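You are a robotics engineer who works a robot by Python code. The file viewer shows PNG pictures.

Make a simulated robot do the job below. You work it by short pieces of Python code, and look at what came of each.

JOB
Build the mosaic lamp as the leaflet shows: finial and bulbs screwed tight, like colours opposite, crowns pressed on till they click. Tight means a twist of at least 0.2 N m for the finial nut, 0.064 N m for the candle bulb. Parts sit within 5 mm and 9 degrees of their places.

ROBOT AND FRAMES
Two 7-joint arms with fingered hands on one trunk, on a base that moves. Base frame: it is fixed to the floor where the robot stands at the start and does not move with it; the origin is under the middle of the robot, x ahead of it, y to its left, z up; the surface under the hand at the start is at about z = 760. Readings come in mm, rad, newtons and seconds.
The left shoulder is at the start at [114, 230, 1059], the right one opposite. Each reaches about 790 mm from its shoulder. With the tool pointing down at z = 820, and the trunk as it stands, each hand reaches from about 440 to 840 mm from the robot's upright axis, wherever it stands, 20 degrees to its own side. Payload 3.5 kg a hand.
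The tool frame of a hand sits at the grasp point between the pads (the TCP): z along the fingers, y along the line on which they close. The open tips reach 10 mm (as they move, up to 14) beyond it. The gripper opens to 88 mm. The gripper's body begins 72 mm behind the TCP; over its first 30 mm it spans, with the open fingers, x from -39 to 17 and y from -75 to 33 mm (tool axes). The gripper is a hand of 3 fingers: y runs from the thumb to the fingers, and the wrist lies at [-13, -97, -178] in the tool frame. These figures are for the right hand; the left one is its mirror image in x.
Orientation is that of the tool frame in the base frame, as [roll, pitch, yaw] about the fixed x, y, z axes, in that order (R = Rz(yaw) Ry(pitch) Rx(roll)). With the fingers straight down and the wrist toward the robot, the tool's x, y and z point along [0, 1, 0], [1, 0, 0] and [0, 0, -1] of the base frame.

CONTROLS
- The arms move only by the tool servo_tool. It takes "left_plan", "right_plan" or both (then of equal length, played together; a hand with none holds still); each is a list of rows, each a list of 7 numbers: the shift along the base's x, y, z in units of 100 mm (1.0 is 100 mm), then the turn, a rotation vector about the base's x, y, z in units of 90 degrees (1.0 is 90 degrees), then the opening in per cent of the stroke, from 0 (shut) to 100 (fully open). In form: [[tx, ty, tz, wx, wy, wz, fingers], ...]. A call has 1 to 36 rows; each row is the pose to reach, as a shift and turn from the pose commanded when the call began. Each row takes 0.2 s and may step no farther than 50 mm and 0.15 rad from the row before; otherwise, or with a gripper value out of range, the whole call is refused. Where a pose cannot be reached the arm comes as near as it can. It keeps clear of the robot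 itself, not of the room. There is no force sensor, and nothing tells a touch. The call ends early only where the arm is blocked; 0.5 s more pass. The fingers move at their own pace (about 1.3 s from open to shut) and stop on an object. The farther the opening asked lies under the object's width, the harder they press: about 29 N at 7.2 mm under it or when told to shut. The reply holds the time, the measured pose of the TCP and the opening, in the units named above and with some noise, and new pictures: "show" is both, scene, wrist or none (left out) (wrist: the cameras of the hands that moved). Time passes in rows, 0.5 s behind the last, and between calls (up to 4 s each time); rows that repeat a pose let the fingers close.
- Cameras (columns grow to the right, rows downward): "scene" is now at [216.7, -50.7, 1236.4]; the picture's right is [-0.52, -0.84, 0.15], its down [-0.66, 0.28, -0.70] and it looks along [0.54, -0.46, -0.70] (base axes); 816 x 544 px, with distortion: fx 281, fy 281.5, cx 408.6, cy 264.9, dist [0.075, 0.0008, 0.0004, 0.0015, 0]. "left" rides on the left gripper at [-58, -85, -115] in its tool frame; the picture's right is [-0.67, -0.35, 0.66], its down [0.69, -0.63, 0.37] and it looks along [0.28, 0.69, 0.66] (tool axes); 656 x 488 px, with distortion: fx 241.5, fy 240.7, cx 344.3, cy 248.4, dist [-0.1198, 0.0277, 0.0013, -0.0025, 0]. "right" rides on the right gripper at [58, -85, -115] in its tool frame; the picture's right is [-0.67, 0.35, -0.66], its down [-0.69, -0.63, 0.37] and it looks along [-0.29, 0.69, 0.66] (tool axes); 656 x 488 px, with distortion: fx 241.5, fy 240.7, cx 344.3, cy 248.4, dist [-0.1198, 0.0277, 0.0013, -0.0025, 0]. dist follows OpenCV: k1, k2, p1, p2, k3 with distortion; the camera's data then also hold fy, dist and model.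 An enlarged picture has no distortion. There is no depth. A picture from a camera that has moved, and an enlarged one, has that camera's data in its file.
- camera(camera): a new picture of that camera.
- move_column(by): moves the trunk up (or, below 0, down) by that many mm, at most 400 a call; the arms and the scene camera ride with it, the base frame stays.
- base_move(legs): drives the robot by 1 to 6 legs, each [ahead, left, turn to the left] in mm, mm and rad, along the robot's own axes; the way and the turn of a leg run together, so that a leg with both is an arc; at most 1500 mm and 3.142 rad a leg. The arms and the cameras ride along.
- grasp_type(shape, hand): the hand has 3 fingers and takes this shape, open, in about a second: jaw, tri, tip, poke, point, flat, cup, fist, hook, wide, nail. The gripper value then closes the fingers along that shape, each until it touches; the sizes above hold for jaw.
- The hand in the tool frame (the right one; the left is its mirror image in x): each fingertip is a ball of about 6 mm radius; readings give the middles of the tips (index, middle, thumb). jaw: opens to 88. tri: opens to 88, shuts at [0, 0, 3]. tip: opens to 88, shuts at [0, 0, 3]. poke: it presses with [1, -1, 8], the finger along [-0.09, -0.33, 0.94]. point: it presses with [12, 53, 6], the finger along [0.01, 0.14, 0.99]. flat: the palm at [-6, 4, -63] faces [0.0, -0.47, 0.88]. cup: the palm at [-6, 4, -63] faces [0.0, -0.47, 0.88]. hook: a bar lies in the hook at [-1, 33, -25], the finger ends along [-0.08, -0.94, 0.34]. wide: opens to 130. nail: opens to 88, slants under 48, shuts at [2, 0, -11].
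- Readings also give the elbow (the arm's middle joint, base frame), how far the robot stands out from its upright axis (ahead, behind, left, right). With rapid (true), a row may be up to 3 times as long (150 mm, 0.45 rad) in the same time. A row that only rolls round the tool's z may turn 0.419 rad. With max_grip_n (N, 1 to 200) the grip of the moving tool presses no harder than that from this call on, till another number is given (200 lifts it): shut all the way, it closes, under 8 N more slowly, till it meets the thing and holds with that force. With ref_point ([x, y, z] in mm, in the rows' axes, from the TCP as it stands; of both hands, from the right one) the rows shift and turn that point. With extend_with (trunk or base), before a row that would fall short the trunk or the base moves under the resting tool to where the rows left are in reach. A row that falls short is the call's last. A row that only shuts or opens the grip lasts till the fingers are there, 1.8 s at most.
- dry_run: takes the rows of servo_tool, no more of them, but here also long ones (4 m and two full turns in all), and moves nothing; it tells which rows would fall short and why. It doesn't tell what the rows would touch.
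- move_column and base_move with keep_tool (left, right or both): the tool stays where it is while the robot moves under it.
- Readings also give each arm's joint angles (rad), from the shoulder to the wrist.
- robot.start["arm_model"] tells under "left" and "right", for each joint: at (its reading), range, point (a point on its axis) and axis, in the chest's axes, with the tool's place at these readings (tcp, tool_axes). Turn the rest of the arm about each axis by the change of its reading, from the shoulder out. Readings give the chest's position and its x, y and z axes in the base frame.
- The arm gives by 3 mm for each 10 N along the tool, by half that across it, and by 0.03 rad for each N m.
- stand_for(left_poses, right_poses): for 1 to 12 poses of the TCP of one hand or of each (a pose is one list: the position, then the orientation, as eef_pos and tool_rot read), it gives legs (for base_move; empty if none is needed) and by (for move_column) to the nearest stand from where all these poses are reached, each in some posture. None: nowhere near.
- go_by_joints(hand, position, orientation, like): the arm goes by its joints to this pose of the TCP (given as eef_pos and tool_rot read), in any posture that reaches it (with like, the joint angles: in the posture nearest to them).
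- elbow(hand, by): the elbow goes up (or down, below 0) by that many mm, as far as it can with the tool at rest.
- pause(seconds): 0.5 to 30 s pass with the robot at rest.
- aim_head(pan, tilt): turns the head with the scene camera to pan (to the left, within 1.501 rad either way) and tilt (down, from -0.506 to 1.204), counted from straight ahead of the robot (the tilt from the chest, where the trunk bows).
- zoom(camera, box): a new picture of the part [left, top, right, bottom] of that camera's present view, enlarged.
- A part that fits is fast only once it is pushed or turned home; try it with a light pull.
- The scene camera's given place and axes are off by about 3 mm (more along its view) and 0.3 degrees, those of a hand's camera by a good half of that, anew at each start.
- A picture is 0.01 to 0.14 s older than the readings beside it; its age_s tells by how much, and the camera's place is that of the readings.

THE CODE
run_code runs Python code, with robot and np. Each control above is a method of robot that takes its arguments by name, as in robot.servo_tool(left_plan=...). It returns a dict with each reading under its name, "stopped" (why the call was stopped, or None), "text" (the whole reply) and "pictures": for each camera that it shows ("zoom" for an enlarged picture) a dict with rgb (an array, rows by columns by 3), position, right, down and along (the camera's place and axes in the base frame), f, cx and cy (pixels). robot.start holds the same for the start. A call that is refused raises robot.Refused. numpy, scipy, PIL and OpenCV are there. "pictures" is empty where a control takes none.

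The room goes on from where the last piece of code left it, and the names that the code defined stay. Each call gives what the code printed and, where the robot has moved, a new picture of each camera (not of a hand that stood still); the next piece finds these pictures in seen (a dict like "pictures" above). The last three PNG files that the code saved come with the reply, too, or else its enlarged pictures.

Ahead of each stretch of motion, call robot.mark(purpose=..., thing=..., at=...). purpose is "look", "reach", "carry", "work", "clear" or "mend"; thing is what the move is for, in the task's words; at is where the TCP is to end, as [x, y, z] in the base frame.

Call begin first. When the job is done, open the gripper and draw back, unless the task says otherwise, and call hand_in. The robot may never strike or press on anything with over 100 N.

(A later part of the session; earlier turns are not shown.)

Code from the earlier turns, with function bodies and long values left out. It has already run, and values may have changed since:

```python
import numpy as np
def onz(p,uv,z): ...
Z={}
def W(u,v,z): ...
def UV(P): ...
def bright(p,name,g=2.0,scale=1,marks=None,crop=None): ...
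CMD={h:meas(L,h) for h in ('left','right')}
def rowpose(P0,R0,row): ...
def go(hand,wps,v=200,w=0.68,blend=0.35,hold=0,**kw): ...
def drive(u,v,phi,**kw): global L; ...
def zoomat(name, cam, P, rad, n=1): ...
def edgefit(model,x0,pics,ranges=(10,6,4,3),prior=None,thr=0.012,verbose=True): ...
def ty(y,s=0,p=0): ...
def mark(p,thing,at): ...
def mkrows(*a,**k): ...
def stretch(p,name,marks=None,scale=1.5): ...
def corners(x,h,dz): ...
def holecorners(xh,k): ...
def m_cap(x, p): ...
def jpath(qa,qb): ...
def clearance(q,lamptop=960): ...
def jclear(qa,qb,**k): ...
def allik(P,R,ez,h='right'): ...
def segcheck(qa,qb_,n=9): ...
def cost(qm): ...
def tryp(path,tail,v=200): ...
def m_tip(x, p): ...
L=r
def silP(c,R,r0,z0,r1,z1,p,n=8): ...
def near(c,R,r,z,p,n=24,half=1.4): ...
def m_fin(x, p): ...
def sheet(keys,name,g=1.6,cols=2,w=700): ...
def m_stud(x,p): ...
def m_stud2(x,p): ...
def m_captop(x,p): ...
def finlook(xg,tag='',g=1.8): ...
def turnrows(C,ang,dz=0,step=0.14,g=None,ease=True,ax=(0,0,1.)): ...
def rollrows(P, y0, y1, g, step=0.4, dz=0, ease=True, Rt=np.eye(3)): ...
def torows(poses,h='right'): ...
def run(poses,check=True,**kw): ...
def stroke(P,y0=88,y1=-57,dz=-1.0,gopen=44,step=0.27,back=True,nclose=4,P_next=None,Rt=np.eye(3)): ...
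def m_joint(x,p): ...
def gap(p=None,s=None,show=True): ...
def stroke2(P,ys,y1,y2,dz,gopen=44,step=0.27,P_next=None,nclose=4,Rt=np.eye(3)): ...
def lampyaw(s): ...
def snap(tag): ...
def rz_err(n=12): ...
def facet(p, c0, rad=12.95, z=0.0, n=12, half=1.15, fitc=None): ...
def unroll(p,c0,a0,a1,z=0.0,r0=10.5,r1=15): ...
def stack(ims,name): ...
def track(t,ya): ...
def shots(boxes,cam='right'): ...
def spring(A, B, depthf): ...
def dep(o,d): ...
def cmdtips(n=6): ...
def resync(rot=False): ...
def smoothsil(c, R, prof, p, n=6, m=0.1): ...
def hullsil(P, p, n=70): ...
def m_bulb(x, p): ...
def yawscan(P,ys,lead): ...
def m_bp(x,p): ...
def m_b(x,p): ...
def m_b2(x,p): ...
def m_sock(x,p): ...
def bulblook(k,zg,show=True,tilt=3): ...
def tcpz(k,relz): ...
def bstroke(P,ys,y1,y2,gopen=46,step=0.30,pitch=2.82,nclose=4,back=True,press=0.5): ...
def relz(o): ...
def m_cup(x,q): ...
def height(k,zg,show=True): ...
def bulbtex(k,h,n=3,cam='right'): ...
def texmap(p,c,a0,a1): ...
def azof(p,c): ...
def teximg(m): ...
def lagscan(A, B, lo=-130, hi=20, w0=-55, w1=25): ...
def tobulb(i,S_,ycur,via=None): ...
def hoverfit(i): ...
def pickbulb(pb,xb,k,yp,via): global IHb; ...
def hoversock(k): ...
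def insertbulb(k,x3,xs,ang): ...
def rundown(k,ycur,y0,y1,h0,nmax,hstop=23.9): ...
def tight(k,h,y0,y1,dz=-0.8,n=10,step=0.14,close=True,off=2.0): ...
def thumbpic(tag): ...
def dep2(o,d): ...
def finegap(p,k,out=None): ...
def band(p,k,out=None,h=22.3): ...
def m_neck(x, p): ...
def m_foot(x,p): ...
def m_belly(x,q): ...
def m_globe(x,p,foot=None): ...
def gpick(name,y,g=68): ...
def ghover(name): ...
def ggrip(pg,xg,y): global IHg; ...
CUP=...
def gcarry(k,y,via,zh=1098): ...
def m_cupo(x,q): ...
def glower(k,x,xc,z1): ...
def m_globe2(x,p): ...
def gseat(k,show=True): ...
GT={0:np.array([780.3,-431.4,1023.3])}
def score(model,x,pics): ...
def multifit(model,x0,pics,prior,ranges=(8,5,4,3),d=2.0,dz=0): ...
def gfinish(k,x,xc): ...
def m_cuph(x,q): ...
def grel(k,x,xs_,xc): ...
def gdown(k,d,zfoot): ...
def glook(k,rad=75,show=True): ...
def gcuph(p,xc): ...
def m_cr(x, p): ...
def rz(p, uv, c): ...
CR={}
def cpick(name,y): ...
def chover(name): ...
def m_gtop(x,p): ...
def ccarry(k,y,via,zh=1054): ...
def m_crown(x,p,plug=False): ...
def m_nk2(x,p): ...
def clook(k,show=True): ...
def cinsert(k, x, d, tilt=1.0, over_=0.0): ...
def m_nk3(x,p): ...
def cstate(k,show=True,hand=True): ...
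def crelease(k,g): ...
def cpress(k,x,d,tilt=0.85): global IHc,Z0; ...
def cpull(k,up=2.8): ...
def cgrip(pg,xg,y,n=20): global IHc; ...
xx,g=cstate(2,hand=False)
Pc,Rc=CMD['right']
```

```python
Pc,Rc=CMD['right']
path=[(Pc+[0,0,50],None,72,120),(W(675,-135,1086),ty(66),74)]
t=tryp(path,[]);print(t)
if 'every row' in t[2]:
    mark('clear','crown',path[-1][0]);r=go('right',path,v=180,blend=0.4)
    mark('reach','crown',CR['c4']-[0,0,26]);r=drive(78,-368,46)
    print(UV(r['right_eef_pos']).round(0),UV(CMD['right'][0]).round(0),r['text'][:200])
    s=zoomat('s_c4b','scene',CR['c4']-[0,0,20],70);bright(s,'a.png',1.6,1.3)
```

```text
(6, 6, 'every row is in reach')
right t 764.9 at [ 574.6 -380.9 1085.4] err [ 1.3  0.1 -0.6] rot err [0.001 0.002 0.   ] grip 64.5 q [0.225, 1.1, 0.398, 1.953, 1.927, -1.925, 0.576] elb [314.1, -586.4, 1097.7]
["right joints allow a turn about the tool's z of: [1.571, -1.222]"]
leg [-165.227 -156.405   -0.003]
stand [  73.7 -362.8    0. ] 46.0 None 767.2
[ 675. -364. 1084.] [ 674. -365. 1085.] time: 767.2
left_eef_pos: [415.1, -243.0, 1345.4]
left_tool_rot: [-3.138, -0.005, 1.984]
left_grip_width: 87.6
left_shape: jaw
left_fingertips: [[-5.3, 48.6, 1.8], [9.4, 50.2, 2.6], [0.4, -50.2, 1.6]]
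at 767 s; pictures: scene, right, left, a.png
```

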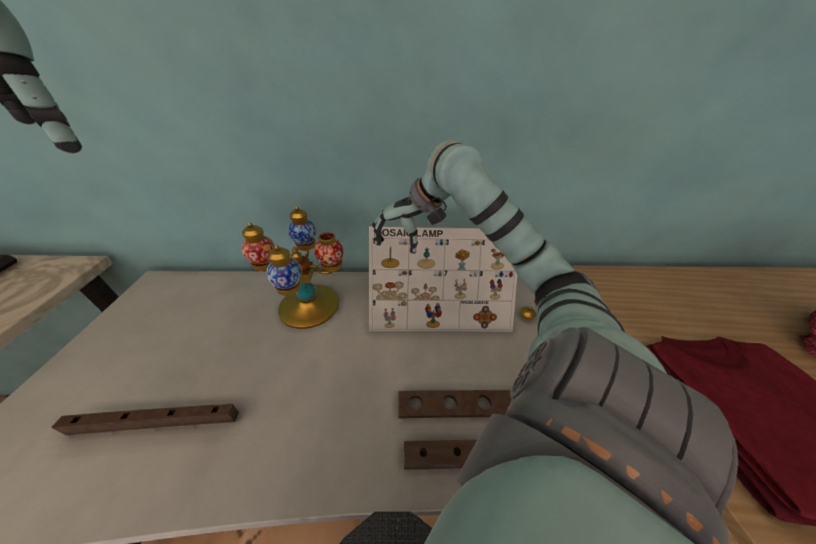

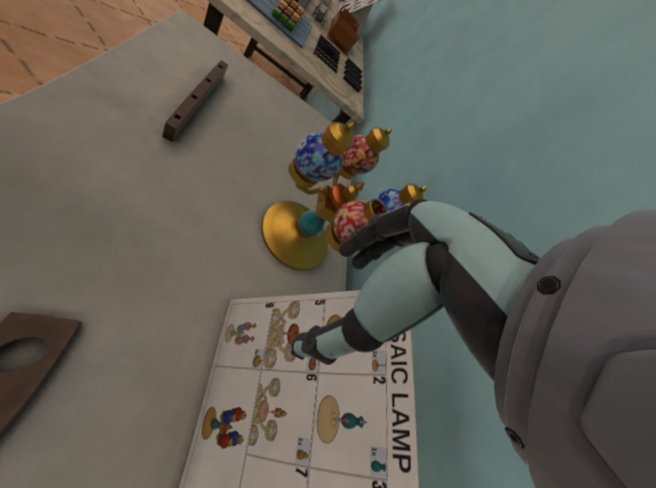

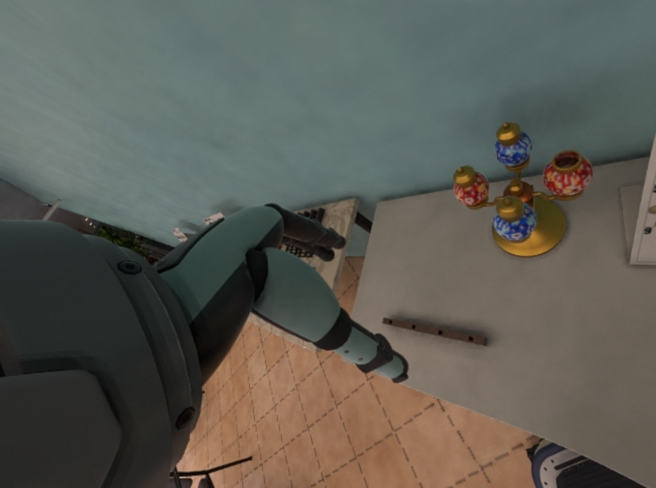

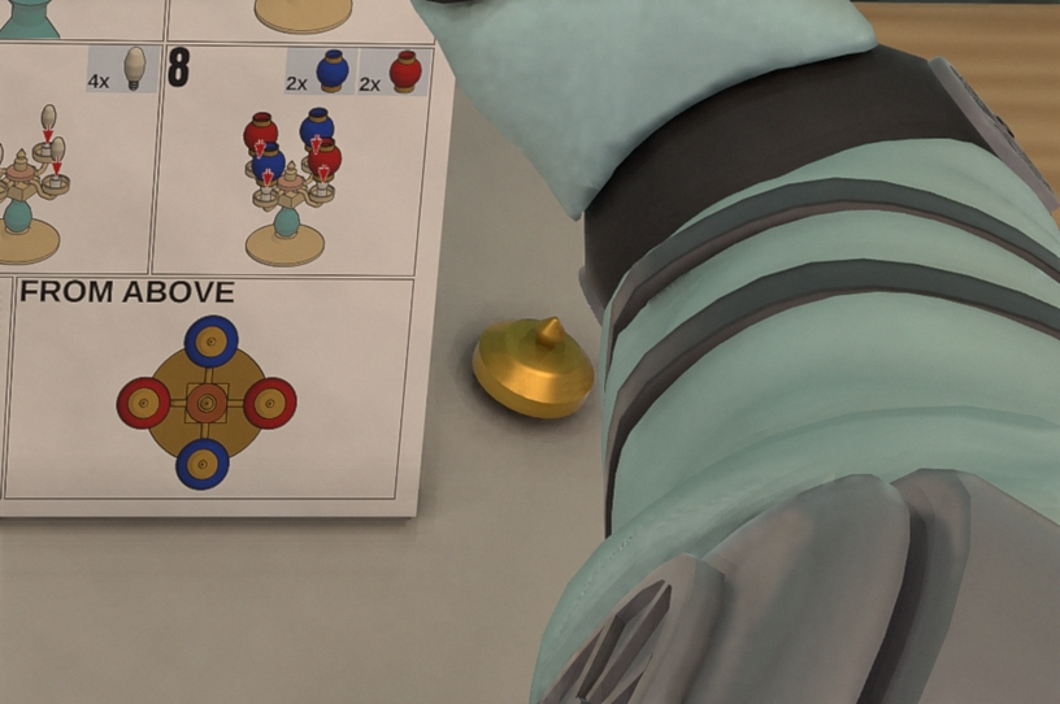

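```python
s=Z['s_c4b'];xx=multifit(m_crown,[*CR['c4'],0,0],[s],[2,2,0,0,0],ranges=(8,5,3),d=1.5);CR['c4']=xx[:3];print(UV(xx[:3]).round(1),'leaflet corner',UV(onz(s,np.array([417,517])/1.3,762)).round(0))
for k in range(4):
    if k==3:
        s3=zoomat('sn3','scene',GT[k]-[0,0,30],50);xx=multifit(m_gtop,[*GT[k][:2],1023.4,0,0],[s3],[2,2,0.05,0,0],ranges=(5,4,3),d=1.2);print(xx[:3]-GT[3]);GT[3]=xx[:3]
# clearance to the leaflet: a rectangle from (682,760) to (842,1025), v -722..-290
def dleaf(P):
    q=UV(P);a=np.array([682,760.]);b=np.array([842,1025.]);t=np.clip((q[[0,2]]-a)@(b-a)/((b-a)@(b-a)),0,1);d2=np.linalg.norm(q[[0,2]]-(a+t*(b-a)));dv=max(0,-722-q[1],q[1]+290)
    return np.hypot(d2,dv)
HP=[([5,42,3],9),([-9,42,3],9),([0,-42,2],10),([10,50,-40],12),([-12,50,-40],12),([0,-45,-40],16),([0,20,-80],25),([-10,-40,-90],38),([58,-85,-115],30),([-13,-97,-178],50)]
def clear(path):
    rows=mkrows('right',path,v=200,blend=0.5);out=[]
    for rw in rows:
        P,R=rowpose(*CMD['right'],rw);d=[dleaf(P+R@np.array(h))-r_ for h,r_ in HP];out.append((round(min(d)),int(np.argmin(d))))
    return out
y=8;G,Rg=cpick('c4',y)
path=[(W(665,-640,1010),ty(28),74),(W(712,-788,915),Rg,74),(G+[0,0,70],Rg,74),(G+[0,0,42],Rg,74)]
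print(tryp(path,[(G,Rg)]),clear(path+[(G,Rg,70)]))
```

```text
fit [  400.61 -1010.45   801.       0.       0.  ] score 0.141
[ 754.1 -782.9  801. ] leaflet corner [ 688. -715.  762.]
fit [ 661.84 -478.47 1023.4     0.      0.  ] score 0.15
[0.6328622  0.67961979 0.00136736]
(17, 18, 'every row is in reach') [(141, 1), (137, 1), (131, 1), (124, 1), (118, 1), (111, 1), (106, 1), (97, 1), (84, 1), (65, 1), (45, 1), (33, 0), (33, 3), (33, 3), (34, 6), (33, 6), (37, 6), (39, 6)]
at 767 s; pictures: scene, 1869_zoom.png
```

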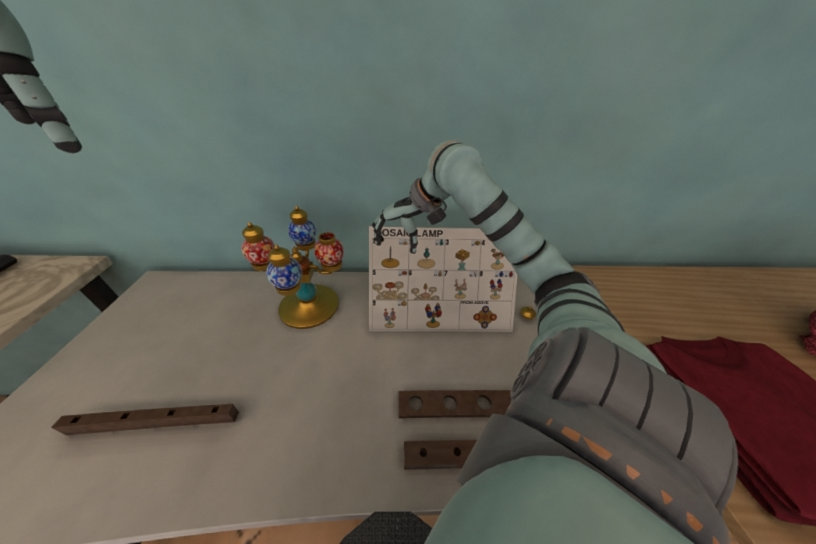

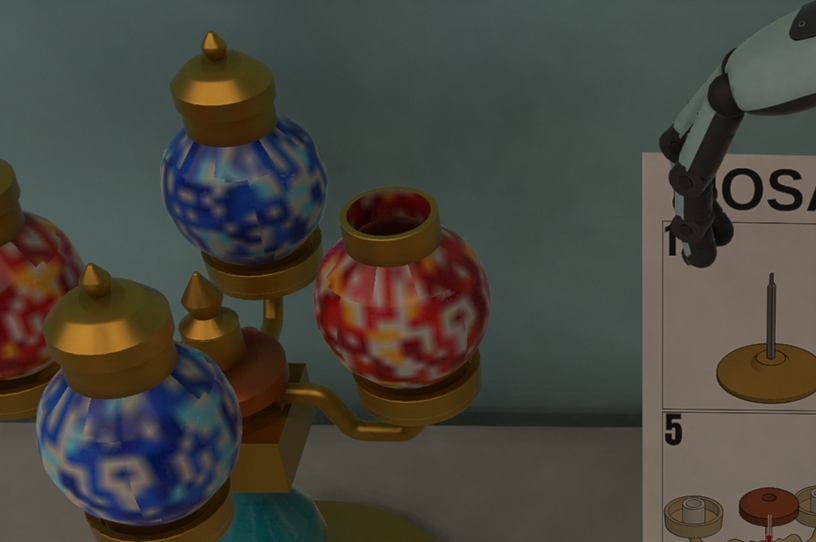

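```python
mark('reach','crown',G);r=go('right',path,v=200,blend=0.5)
pg,xg=chover('c4')
```

```text
right t 771.0 at [  401.1 -1008.8   817.4] err [0.1 0.2 0.7] rot err [-0.002 -0.003  0.005] grip 64.5 q [-0.08, 0.681, 1.18, 1.052, 1.126, -1.306, -0.293] elb [116.3, -775.5, 1003.4]
["right joints allow a turn about the tool's z of: [2.094, -0.524]"]
fit [  400.02 -1010.29   802.01     0.       0.  ] score 0.129
at 771 s; pictures: scene, right, a.png
```

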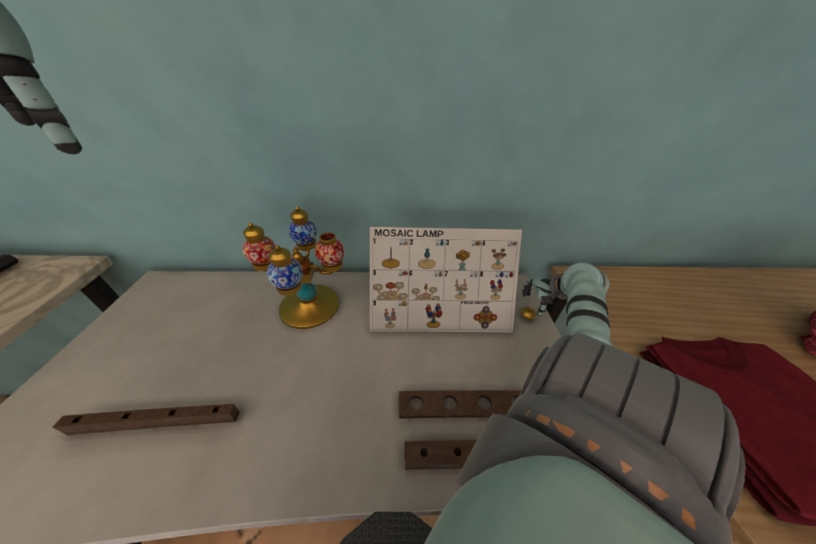

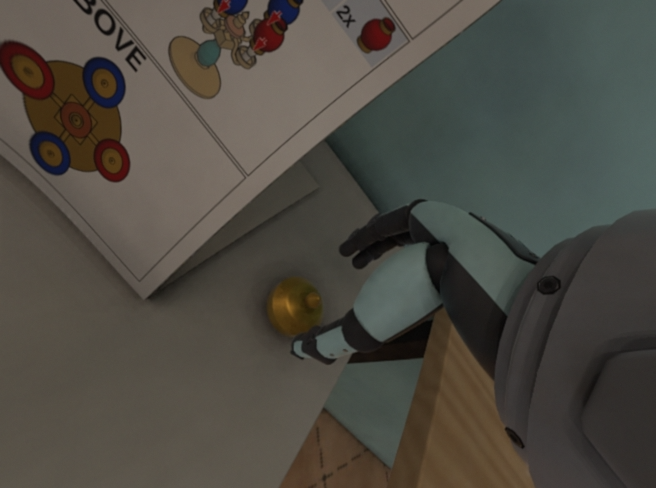

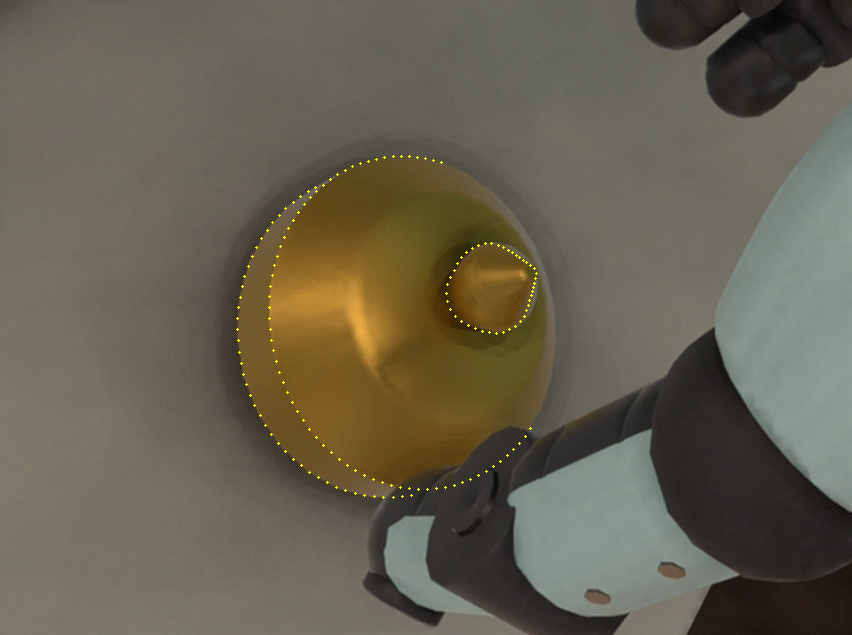

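```python
r=cgrip(pg,xg,8)
Pc,Rc=CMD['right']
via=[(Pc+[0,0,65],None,None),(W(708,-788,918),ty(8),None),(W(665,-630,1015),ty(30),None),(W(725,-330,1080),ty(56),None)]
H=np.array([*GT[3][:2],1054]);pp=[(Pc+[0,0,25],None,None,80)]+via+[(H+[0,0,14],ty(62),None),(H,ty(62),None,70)]
print(tryp(pp,[(H-[0,0,35],ty(62))]),clear(pp))
```

```text
right t 772.4 at [  401.2 -1008.    775.3] err [1.3 0.7 1.9] rot err [ 0.001  0.002 -0.003] grip 58.1 q [-0.044, 0.681, 1.161, 0.888, 1.098, -1.155, -0.435] elb [122.1, -774.2, 1001.8]
["right joints allow a turn about the tool's z of: [1.92, -0.349]"]
off [-2.  -1.6 -0.1]
right t 774.3 at [  399.9 -1009.4   773.6] err [2.  0.8 0.2] rot err [ 0.001  0.002 -0.002] grip 34.7 q [-0.045, 0.684, 1.164, 0.881, 1.103, -1.152, -0.443] elb [124.4, -772.6, 1002.6]
["right joints allow a turn about the tool's z of: [1.92, -0.349]"]
[[5.1, 23.1, 2.3], [-10.7, 23.6, 2.6], [0.4, -25.9, 2.3]]
fit [  400.05 -1010.64   802.24    -0.04     0.17] score 0.115
in hand [ -1.1   0.3 -28.1]
(25, 26, 'every row is in reach') [(40, 6), (38, 6), (35, 6), (37, 6), (35, 3), (36, 3), (35, 0), (46, 1), (64, 1), (82, 1), (94, 1), (99, 1), (98, 1), (96, 1), (95, 1), (94, 1), (93, 1), (91, 1), (85, 1), (79, 1), (87, 1), (89, 2), (86, 2), (86, 2), (85, 2)]
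at 774 s; pictures: scene, right, a.png
```

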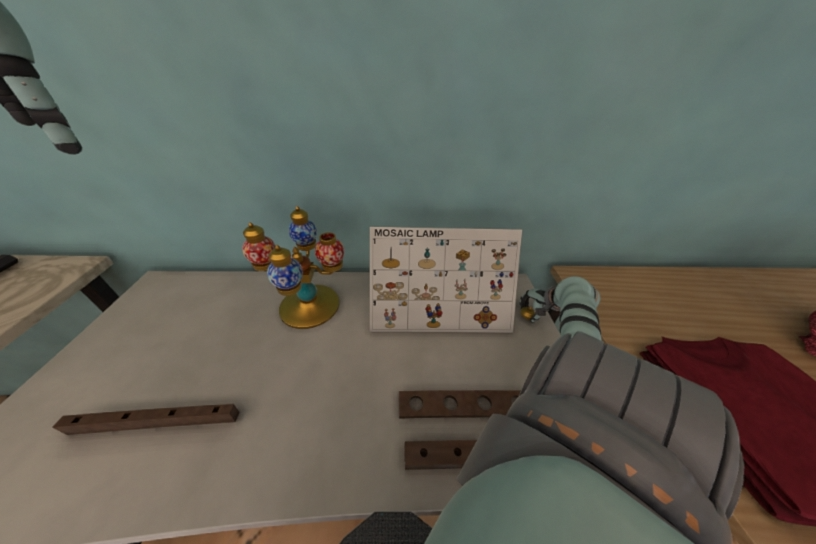

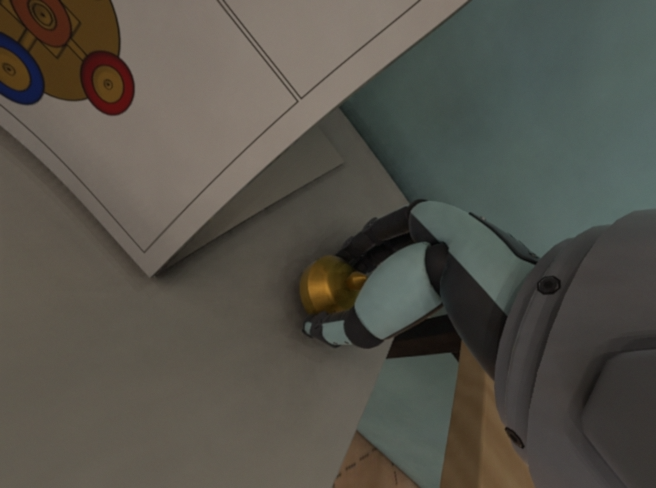

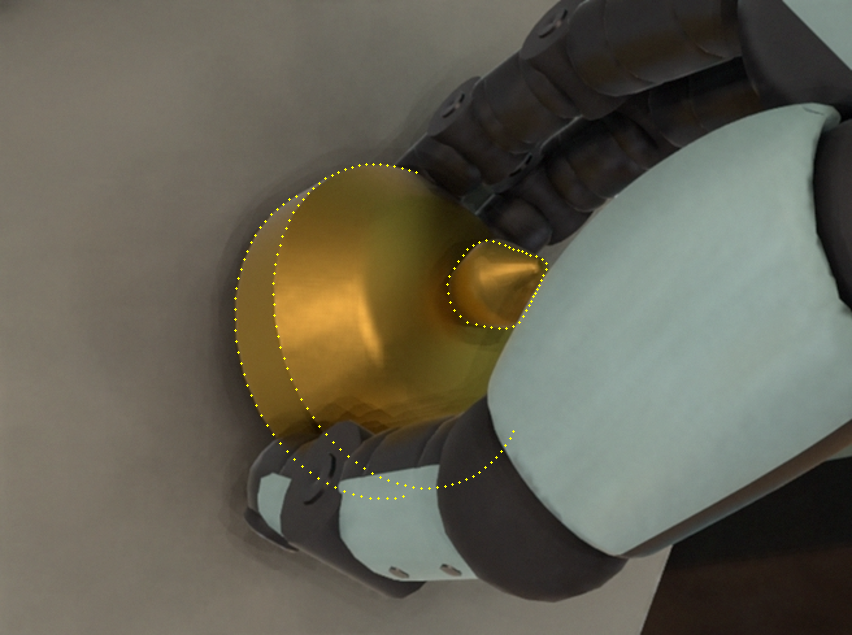

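```python
via=[(Pc+[0,0,65],None,None),(W(708,-788,918),ty(8),None),(W(665,-630,1015),ty(32),None),(W(725,-330,1080),ty(62),None)]
r=ccarry(3,70,via)
if r: x,xh_,xs_,nh,ns=clook(3)
```

```text
(25, 26, 'every row is in reach')
right t 780.1 at [ 662.5 -476.  1055.3] err [1.7 1.9 1.3] rot err [-0.003  0.002 -0.002] grip 33.4 q [0.951, 0.777, -0.005, 1.087, 1.489, -1.766, 0.12] elb [348.8, -632.0, 1127.1]
["right joints allow a turn about the tool's z of: [2.269, -0.524]"]
[[5.3, 24.0, 2.6], [-9.1, 23.0, 2.5], [0.4, -25.9, 2.3]]
fit [ 660.8  -477.73 1082.61   -1.18   -0.24] score 0.111
in hand [ -0.7  -0.1 -28.4]
fit [ 660.5  -477.54 1083.41   -2.04    0.42] score 0.114
fit [ 661.47 -476.98 1083.44   -1.32   -1.04] score 0.133
fit [ 660.27 -479.74 1023.4 ] score 0.14
fit [ 662.15 -479.04 1023.4 ] score 0.146
plug end - neck: hand [ 0.7  1.1 17.2] scene [ 0.1  1.1 18.1] both [-1.   0.4 18. ]
at 780 s; pictures: scene, right, a.png, b.png
```

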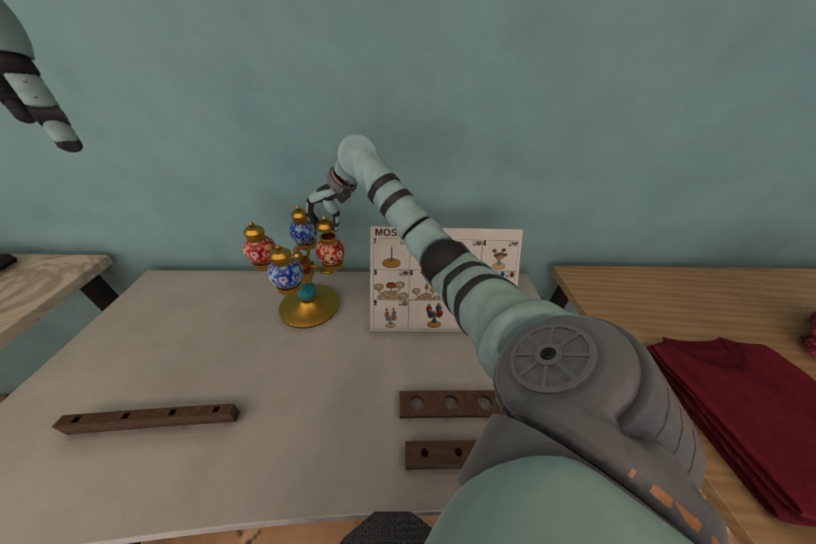

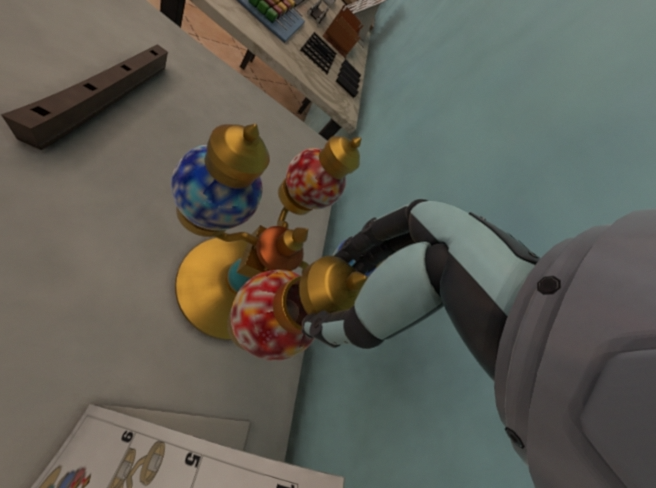

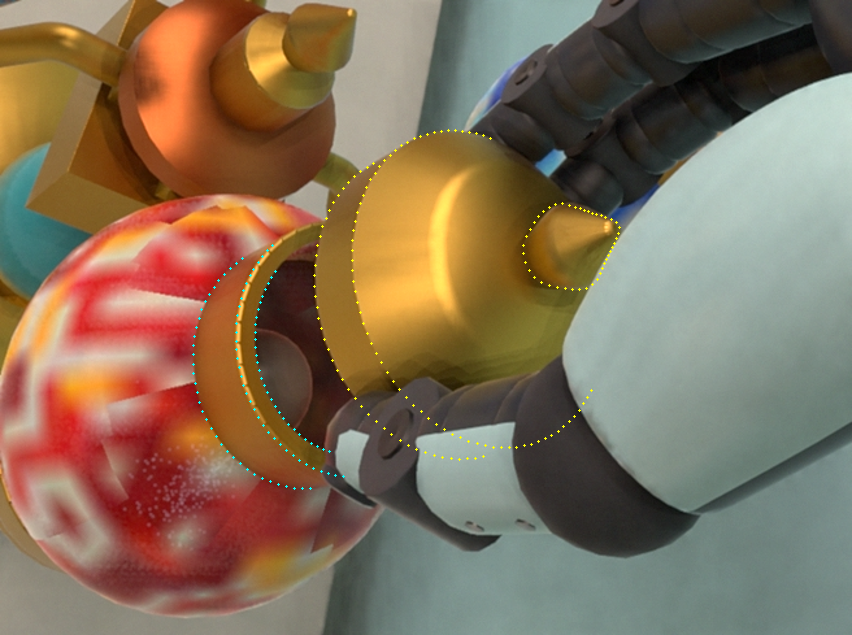

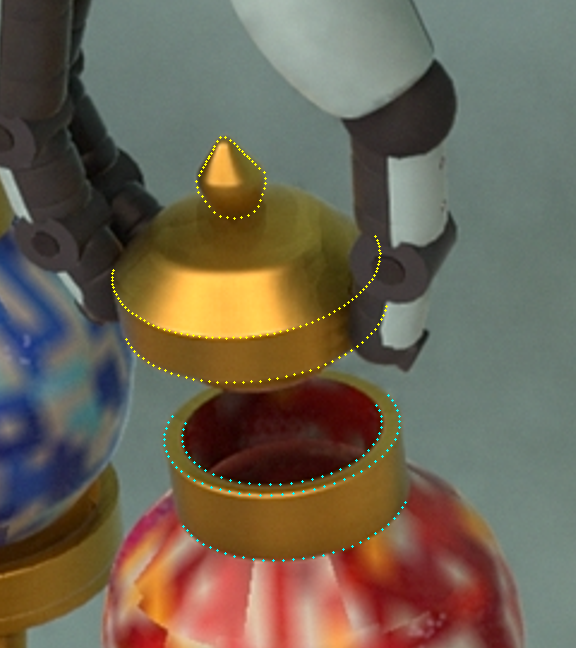

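```python
xm=(xh_+xs_)/2
out=cpress(3,xm,[0.4,1.1,17.6],0.8)
```

```text
right t 781.6 at [ 662.3 -478.4 1030.2] err [1.7 0.8 1.4] rot err [-0.001 -0.002 -0.001] grip 33.2 q [0.908, 0.761, 0.007, 1.073, 1.471, -1.703, 0.065] elb [343.8, -631.8, 1110.9]
["right joints allow a turn about the tool's z of: [2.094, -0.524]"]
fit [ 661.1  -480.33 1058.95   -0.39    0.35] score 0.114
fit [ 660.31 -479.92 1024.11] score 0.123
band bottom - neck top [ 0.6 -0.6  0.4] gap scene 1.3 gap hand 1.2 globe z 1024.11 in hand [ -0.5  -0.1 -28.9] press mm 1.3
right t 782.3 at [ 661.1 -479.1 1028.6] err [0.5 0.1 5.2] rot err [-0.001 -0.006 -0.003] grip 33.6 q [0.901, 0.759, 0.007, 1.079, 1.468, -1.695, 0.061] elb [345.5, -633.4, 1112.5]
["right joints allow a turn about the tool's z of: [2.094, -0.524]"]
fit [ 660.47 -480.89 1057.5    -1.3     0.59] score 0.106
fit [ 660.67 -480.61 1022.96] score 0.119
band bottom - neck top [-0.6 -1.1  0.1] gap scene 0.02 gap hand -0.46 globe z 1022.96 in hand [ -0.4   0.1 -29.8] press mm 4.4
at 782 s; pictures: scene, right, a.png, b.png
```

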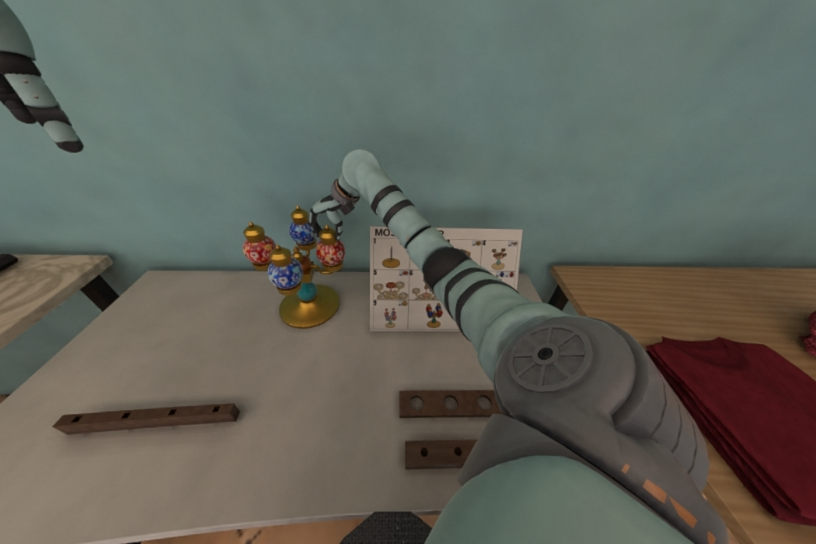

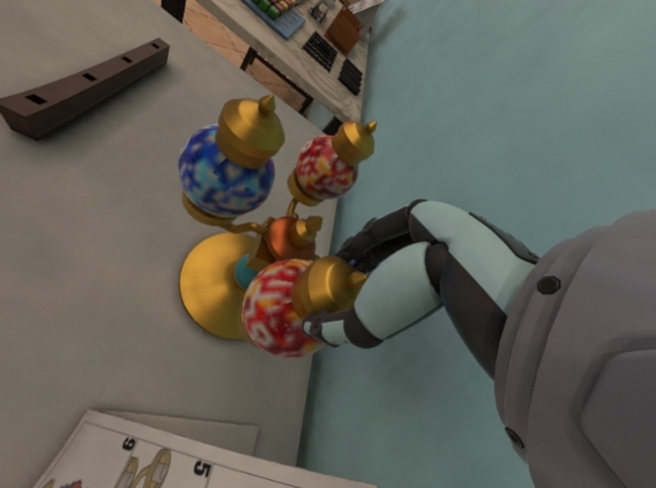

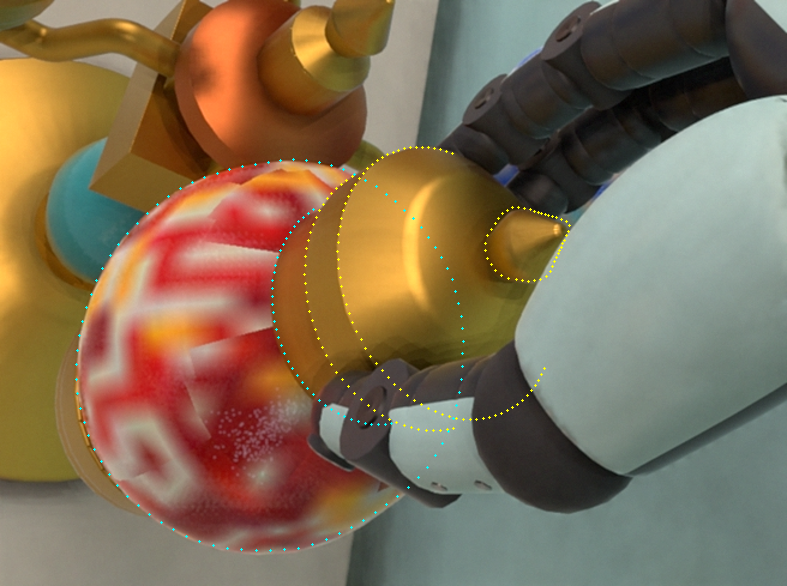

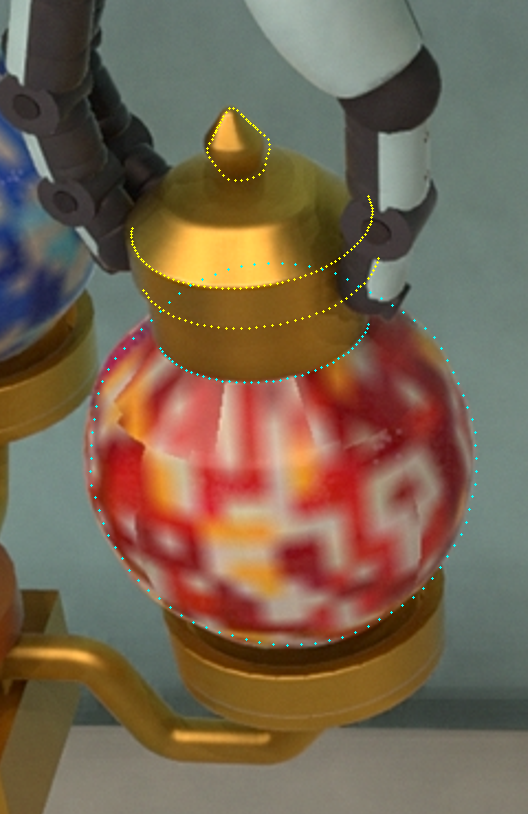

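```python
xx,g=cpull(3,2.6)
```

```text
resync by [1.28 0.85 0.08] res 0.52
right t 783.8 at [ 661.6 -477.5 1032.3] err [-0.2  0.9  0.9] rot err [-0.003 -0.002 -0.001] grip 33.6 q [0.908, 0.763, 0.003, 1.086, 1.475, -1.709, 0.077] elb [341.2, -631.4, 1108.9]
["right joints allow a turn about the tool's z of: [2.269, -0.524]"]
fit [ 660.69 -478.25 1060.76   -0.11   -0.84] score 0.115
fit [ 661.34 -477.96 1025.9 ] score 0.123
band bottom - neck top [-0.1 -0.4  0.5] gap scene -0.02 gap hand -0.37 globe z 1025.9 in hand [ -0.2  -1.  -29.1] press mm 0.3
at 784 s; pictures: scene, right, a.png, b.png
```

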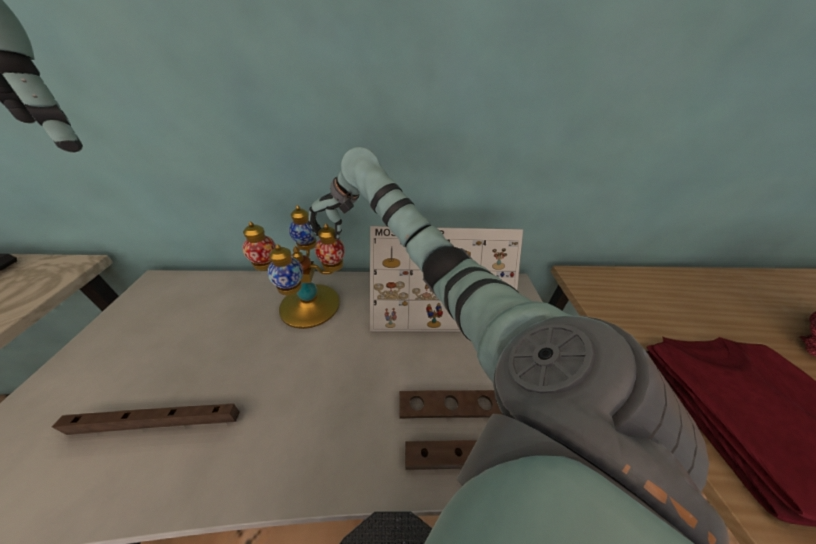

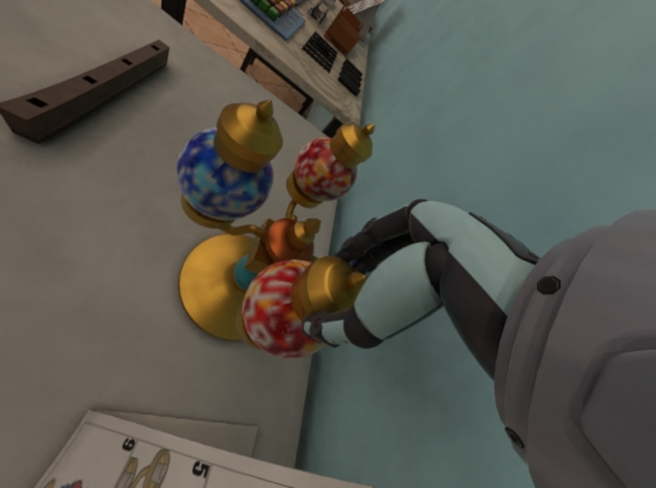

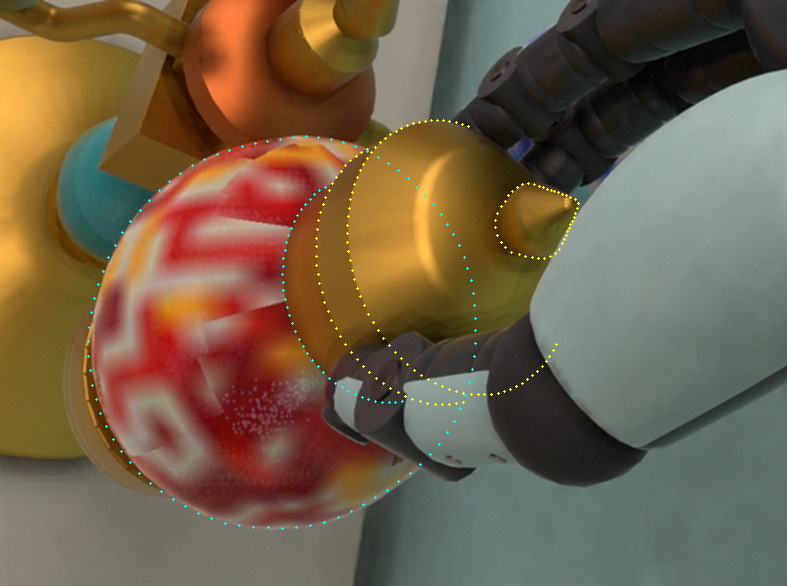

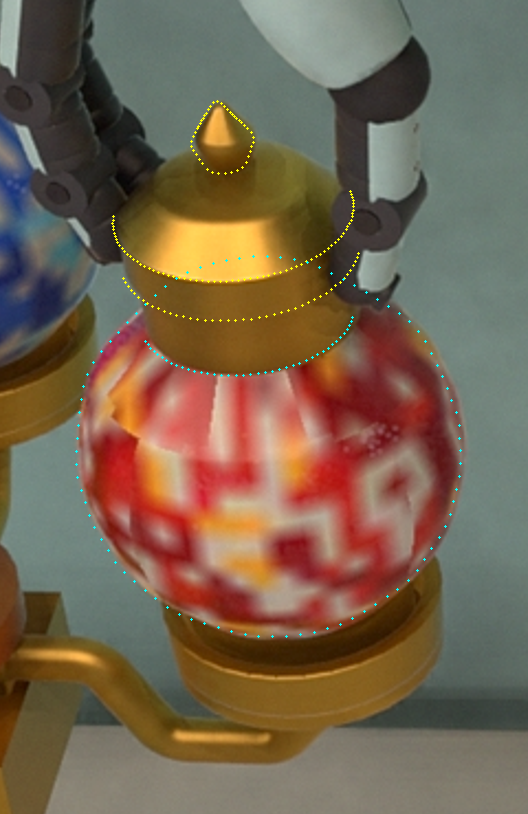

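```python
Pc,Rc=CMD['right'];dz=g[2]-1023.4+0.8;d=np.array([0.3,-1.0,0]);mark('clear','crown',W(600,-400,1100))
r=run([(Pc+d-[0,0,dz*0.6],Rc,0),(Pc+d-[0,0,dz],Rc,0),(Pc+d-[0,0,dz],Rc,68),(Pc+d-[0,0,dz-0.5],Rc,68)]);resync()
xx,g=cstate(3,hand=False)
Pc,Rc=CMD['right']
path=[(Pc+[0,0,52],None,74,120),(W(740,-270,1100),ty(66),90),(W(610,-400,1100),ty(60),100)]
t=tryp(path,[]);print(t,L['right_grip_width'])
if 'every row' in t[2] and L['right_grip_width']>55: r=go('right',path,v=200,blend=0.5)
```

```text
right t 785.6 at [ 661.4 -478.4 1028.3] err [-0.7  1.  -0.3] rot err [-0.003 -0.002 -0.001] grip 61.1 q [0.906, 0.759, 0.003, 1.079, 1.471, -1.702, 0.068] elb [341.2, -631.4, 1108.9]
["right joints allow a turn about the tool's z of: [2.094, -0.524]"]
resync by [-0.39  0.01  0.48] res 0.32
fit [ 661.16 -480.57 1058.22   -0.87    0.21] score 0.117
fit [ 661.03 -480.39 1023.94] score 0.117
band bottom - neck top [ 0.  -0.7 -0.1] gap scene 0.09 gap hand -0.05 globe z 1023.94 in hand [ -1.   -0.1 -28.7] press mm 0.5
(11, 11, 'every row is in reach') 61.1
right t 789.2 at [ 412.2 -602.3 1099.2] err [-0.4 -0.7 -0.8] rot err [-0.002  0.004  0.003] grip 85.4 q [0.0, 1.093, 0.628, 2.246, 2.021, -2.026, 0.845] elb [180.8, -821.6, 1098.5]
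["right joints allow a turn about the tool's z of: [1.92, -1.222]"]
at 789 s; pictures: scene, right, a.png, b.png
```

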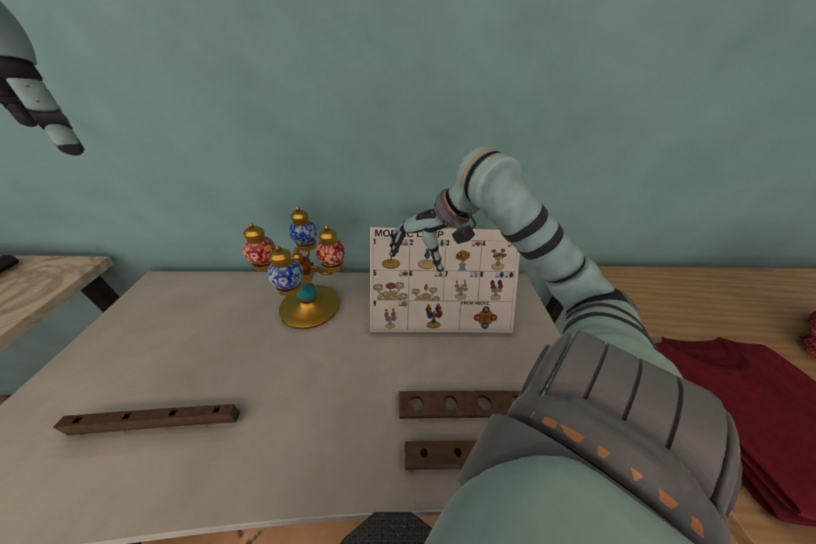

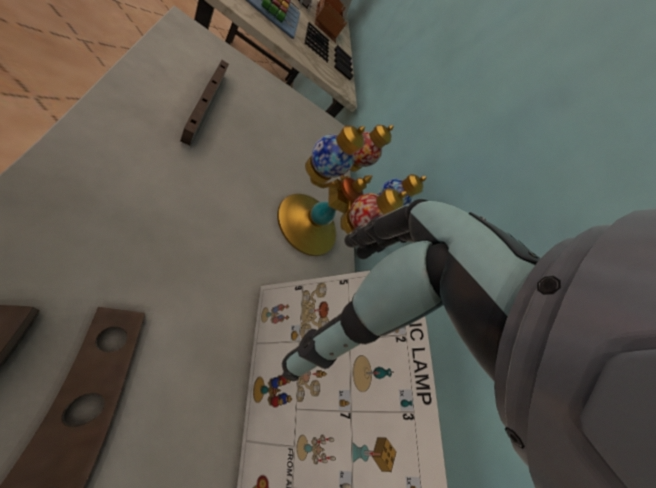

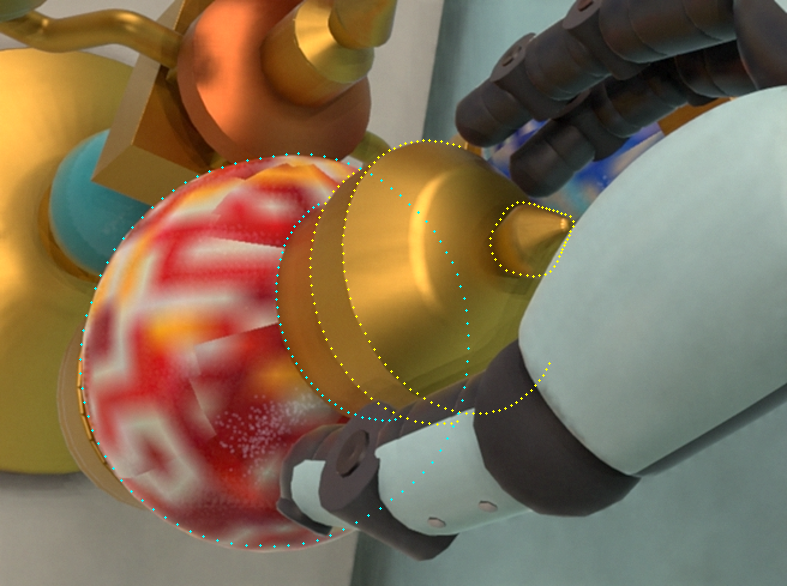

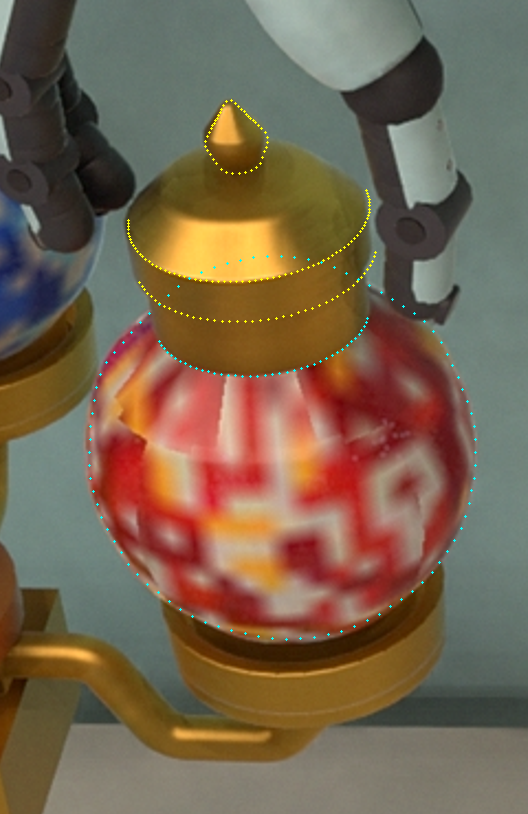

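```python
C0=np.array([698,-397.7,0])
s=zoomat('f_s','scene',C0+[0,0,915],175);l=zoomat('f_l','left',C0+[0,0,930],165);p=zoomat('f_r','right',C0+[0,0,930],175)
bright(s,'a.png',1.6,1.6,crop=(130,0,690,542));sheet(['f_l','f_r'],'b.png',g=1.8,cols=2,w=760)
for k in range(4):
    sk=zoomat('f%d'%k,'scene',GT[k]-[0,0,25],70);lk=zoomat('fl%d'%k,'left',GT[k]-[0,0,15],60)
    x=edgefit(m_crown,[*GT[k][:2],1057.8,0,0],[sk],ranges=(6,4,3),prior=[2,2,1,2,2],verbose=False)
    g=edgefit(m_nk3,[*x[:2],1023.4],[sk],ranges=(6,4,3),prior=[1,1,1],verbose=False)
    c=edgefit(m_cupo,CUP[k],[sk],ranges=(6,4,3),prior=[1,1,1],verbose=False)
    print(k,'crown tip',x[:3].round(1),'tilt',x[3:].round(1),'| globe top - cup',(g-c).round(1),'| crown - globe',(x[:3]-g).round(1))
```

```text
0 crown tip [ 780.8 -430.6 1058. ] tilt [ 0.2 -0.5] | globe top - cup [-0.5  1.3 73.8] | crown - globe [-0.1 -0.1 34.5]
1 crown tip [ 732.9 -317.1 1058.2] tilt [-0.1 -0.6] | globe top - cup [-0.3 -2.2 73.4] | crown - globe [ 0.   0.1 34.6]
2 crown tip [ 616.1 -364.3 1057.9] tilt [ 0.7 -0. ] | globe top - cup [ 0.  -1.4 73.1] | crown - globe [ 0.5 -0.  34.1]
3 crown tip [ 662.  -480.5 1057.9] tilt [ 0.1 -0.4] | globe top - cup [-0.2 -0.2 73.4] | crown - globe [ 0.1 -0.2 34.4]
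at 789 s; pictures: a.png, b.png
```

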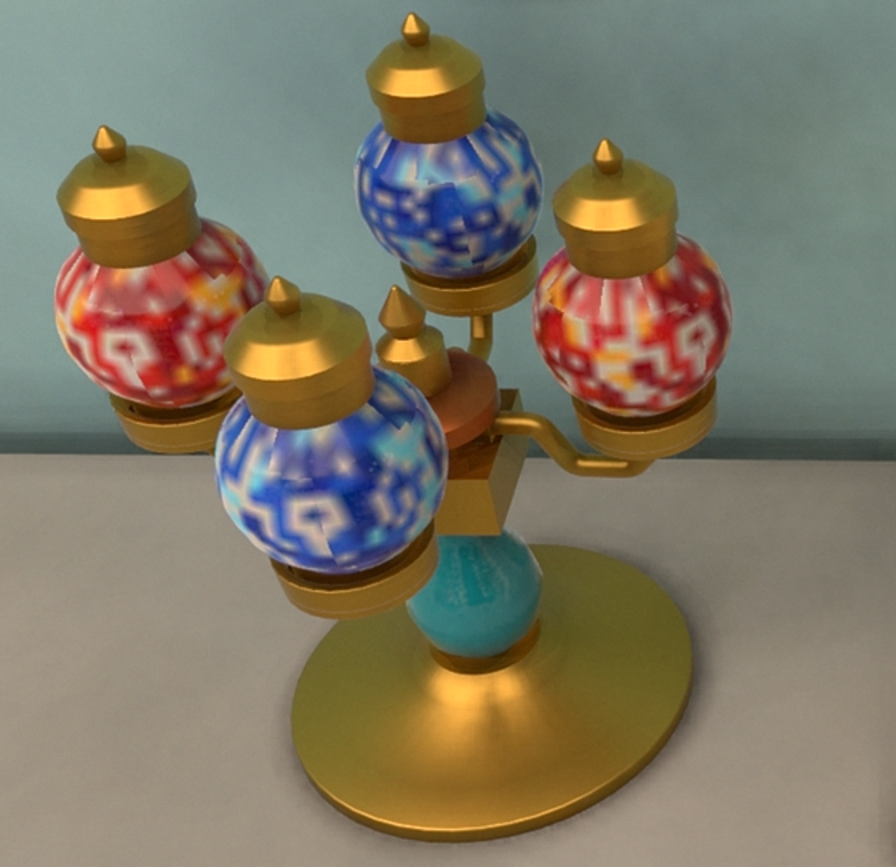

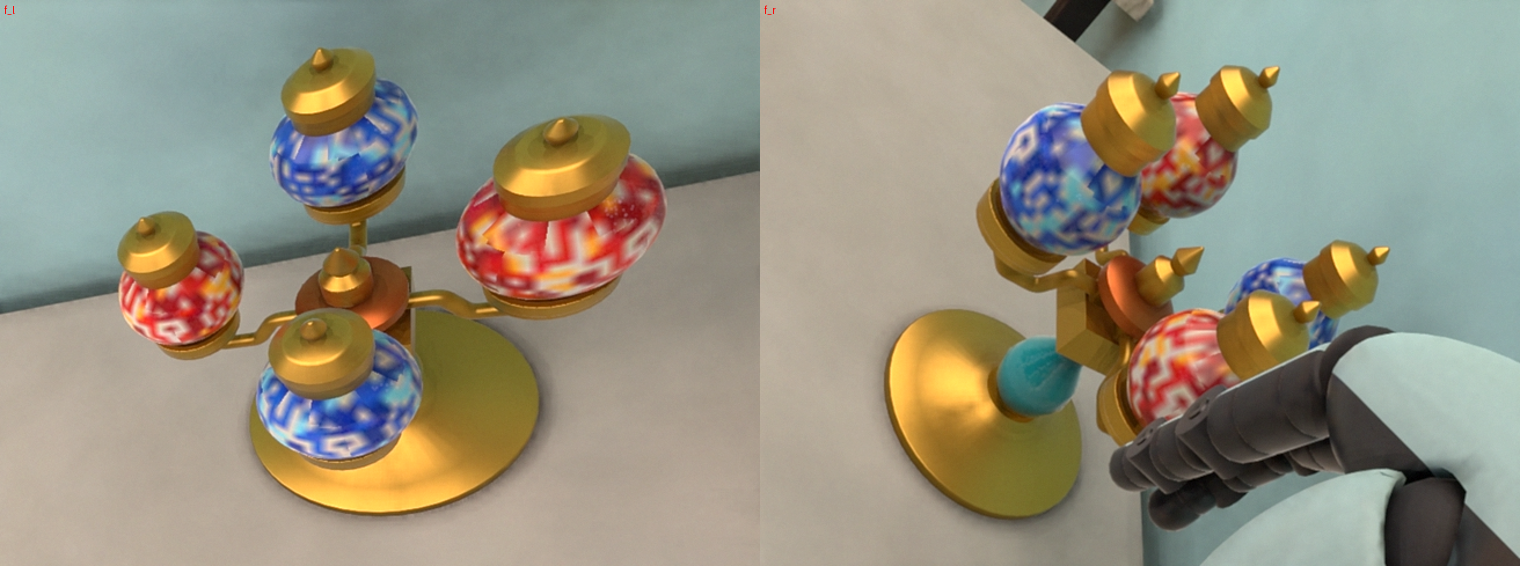

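Request:
hand_in()

```text
Handed in.
```

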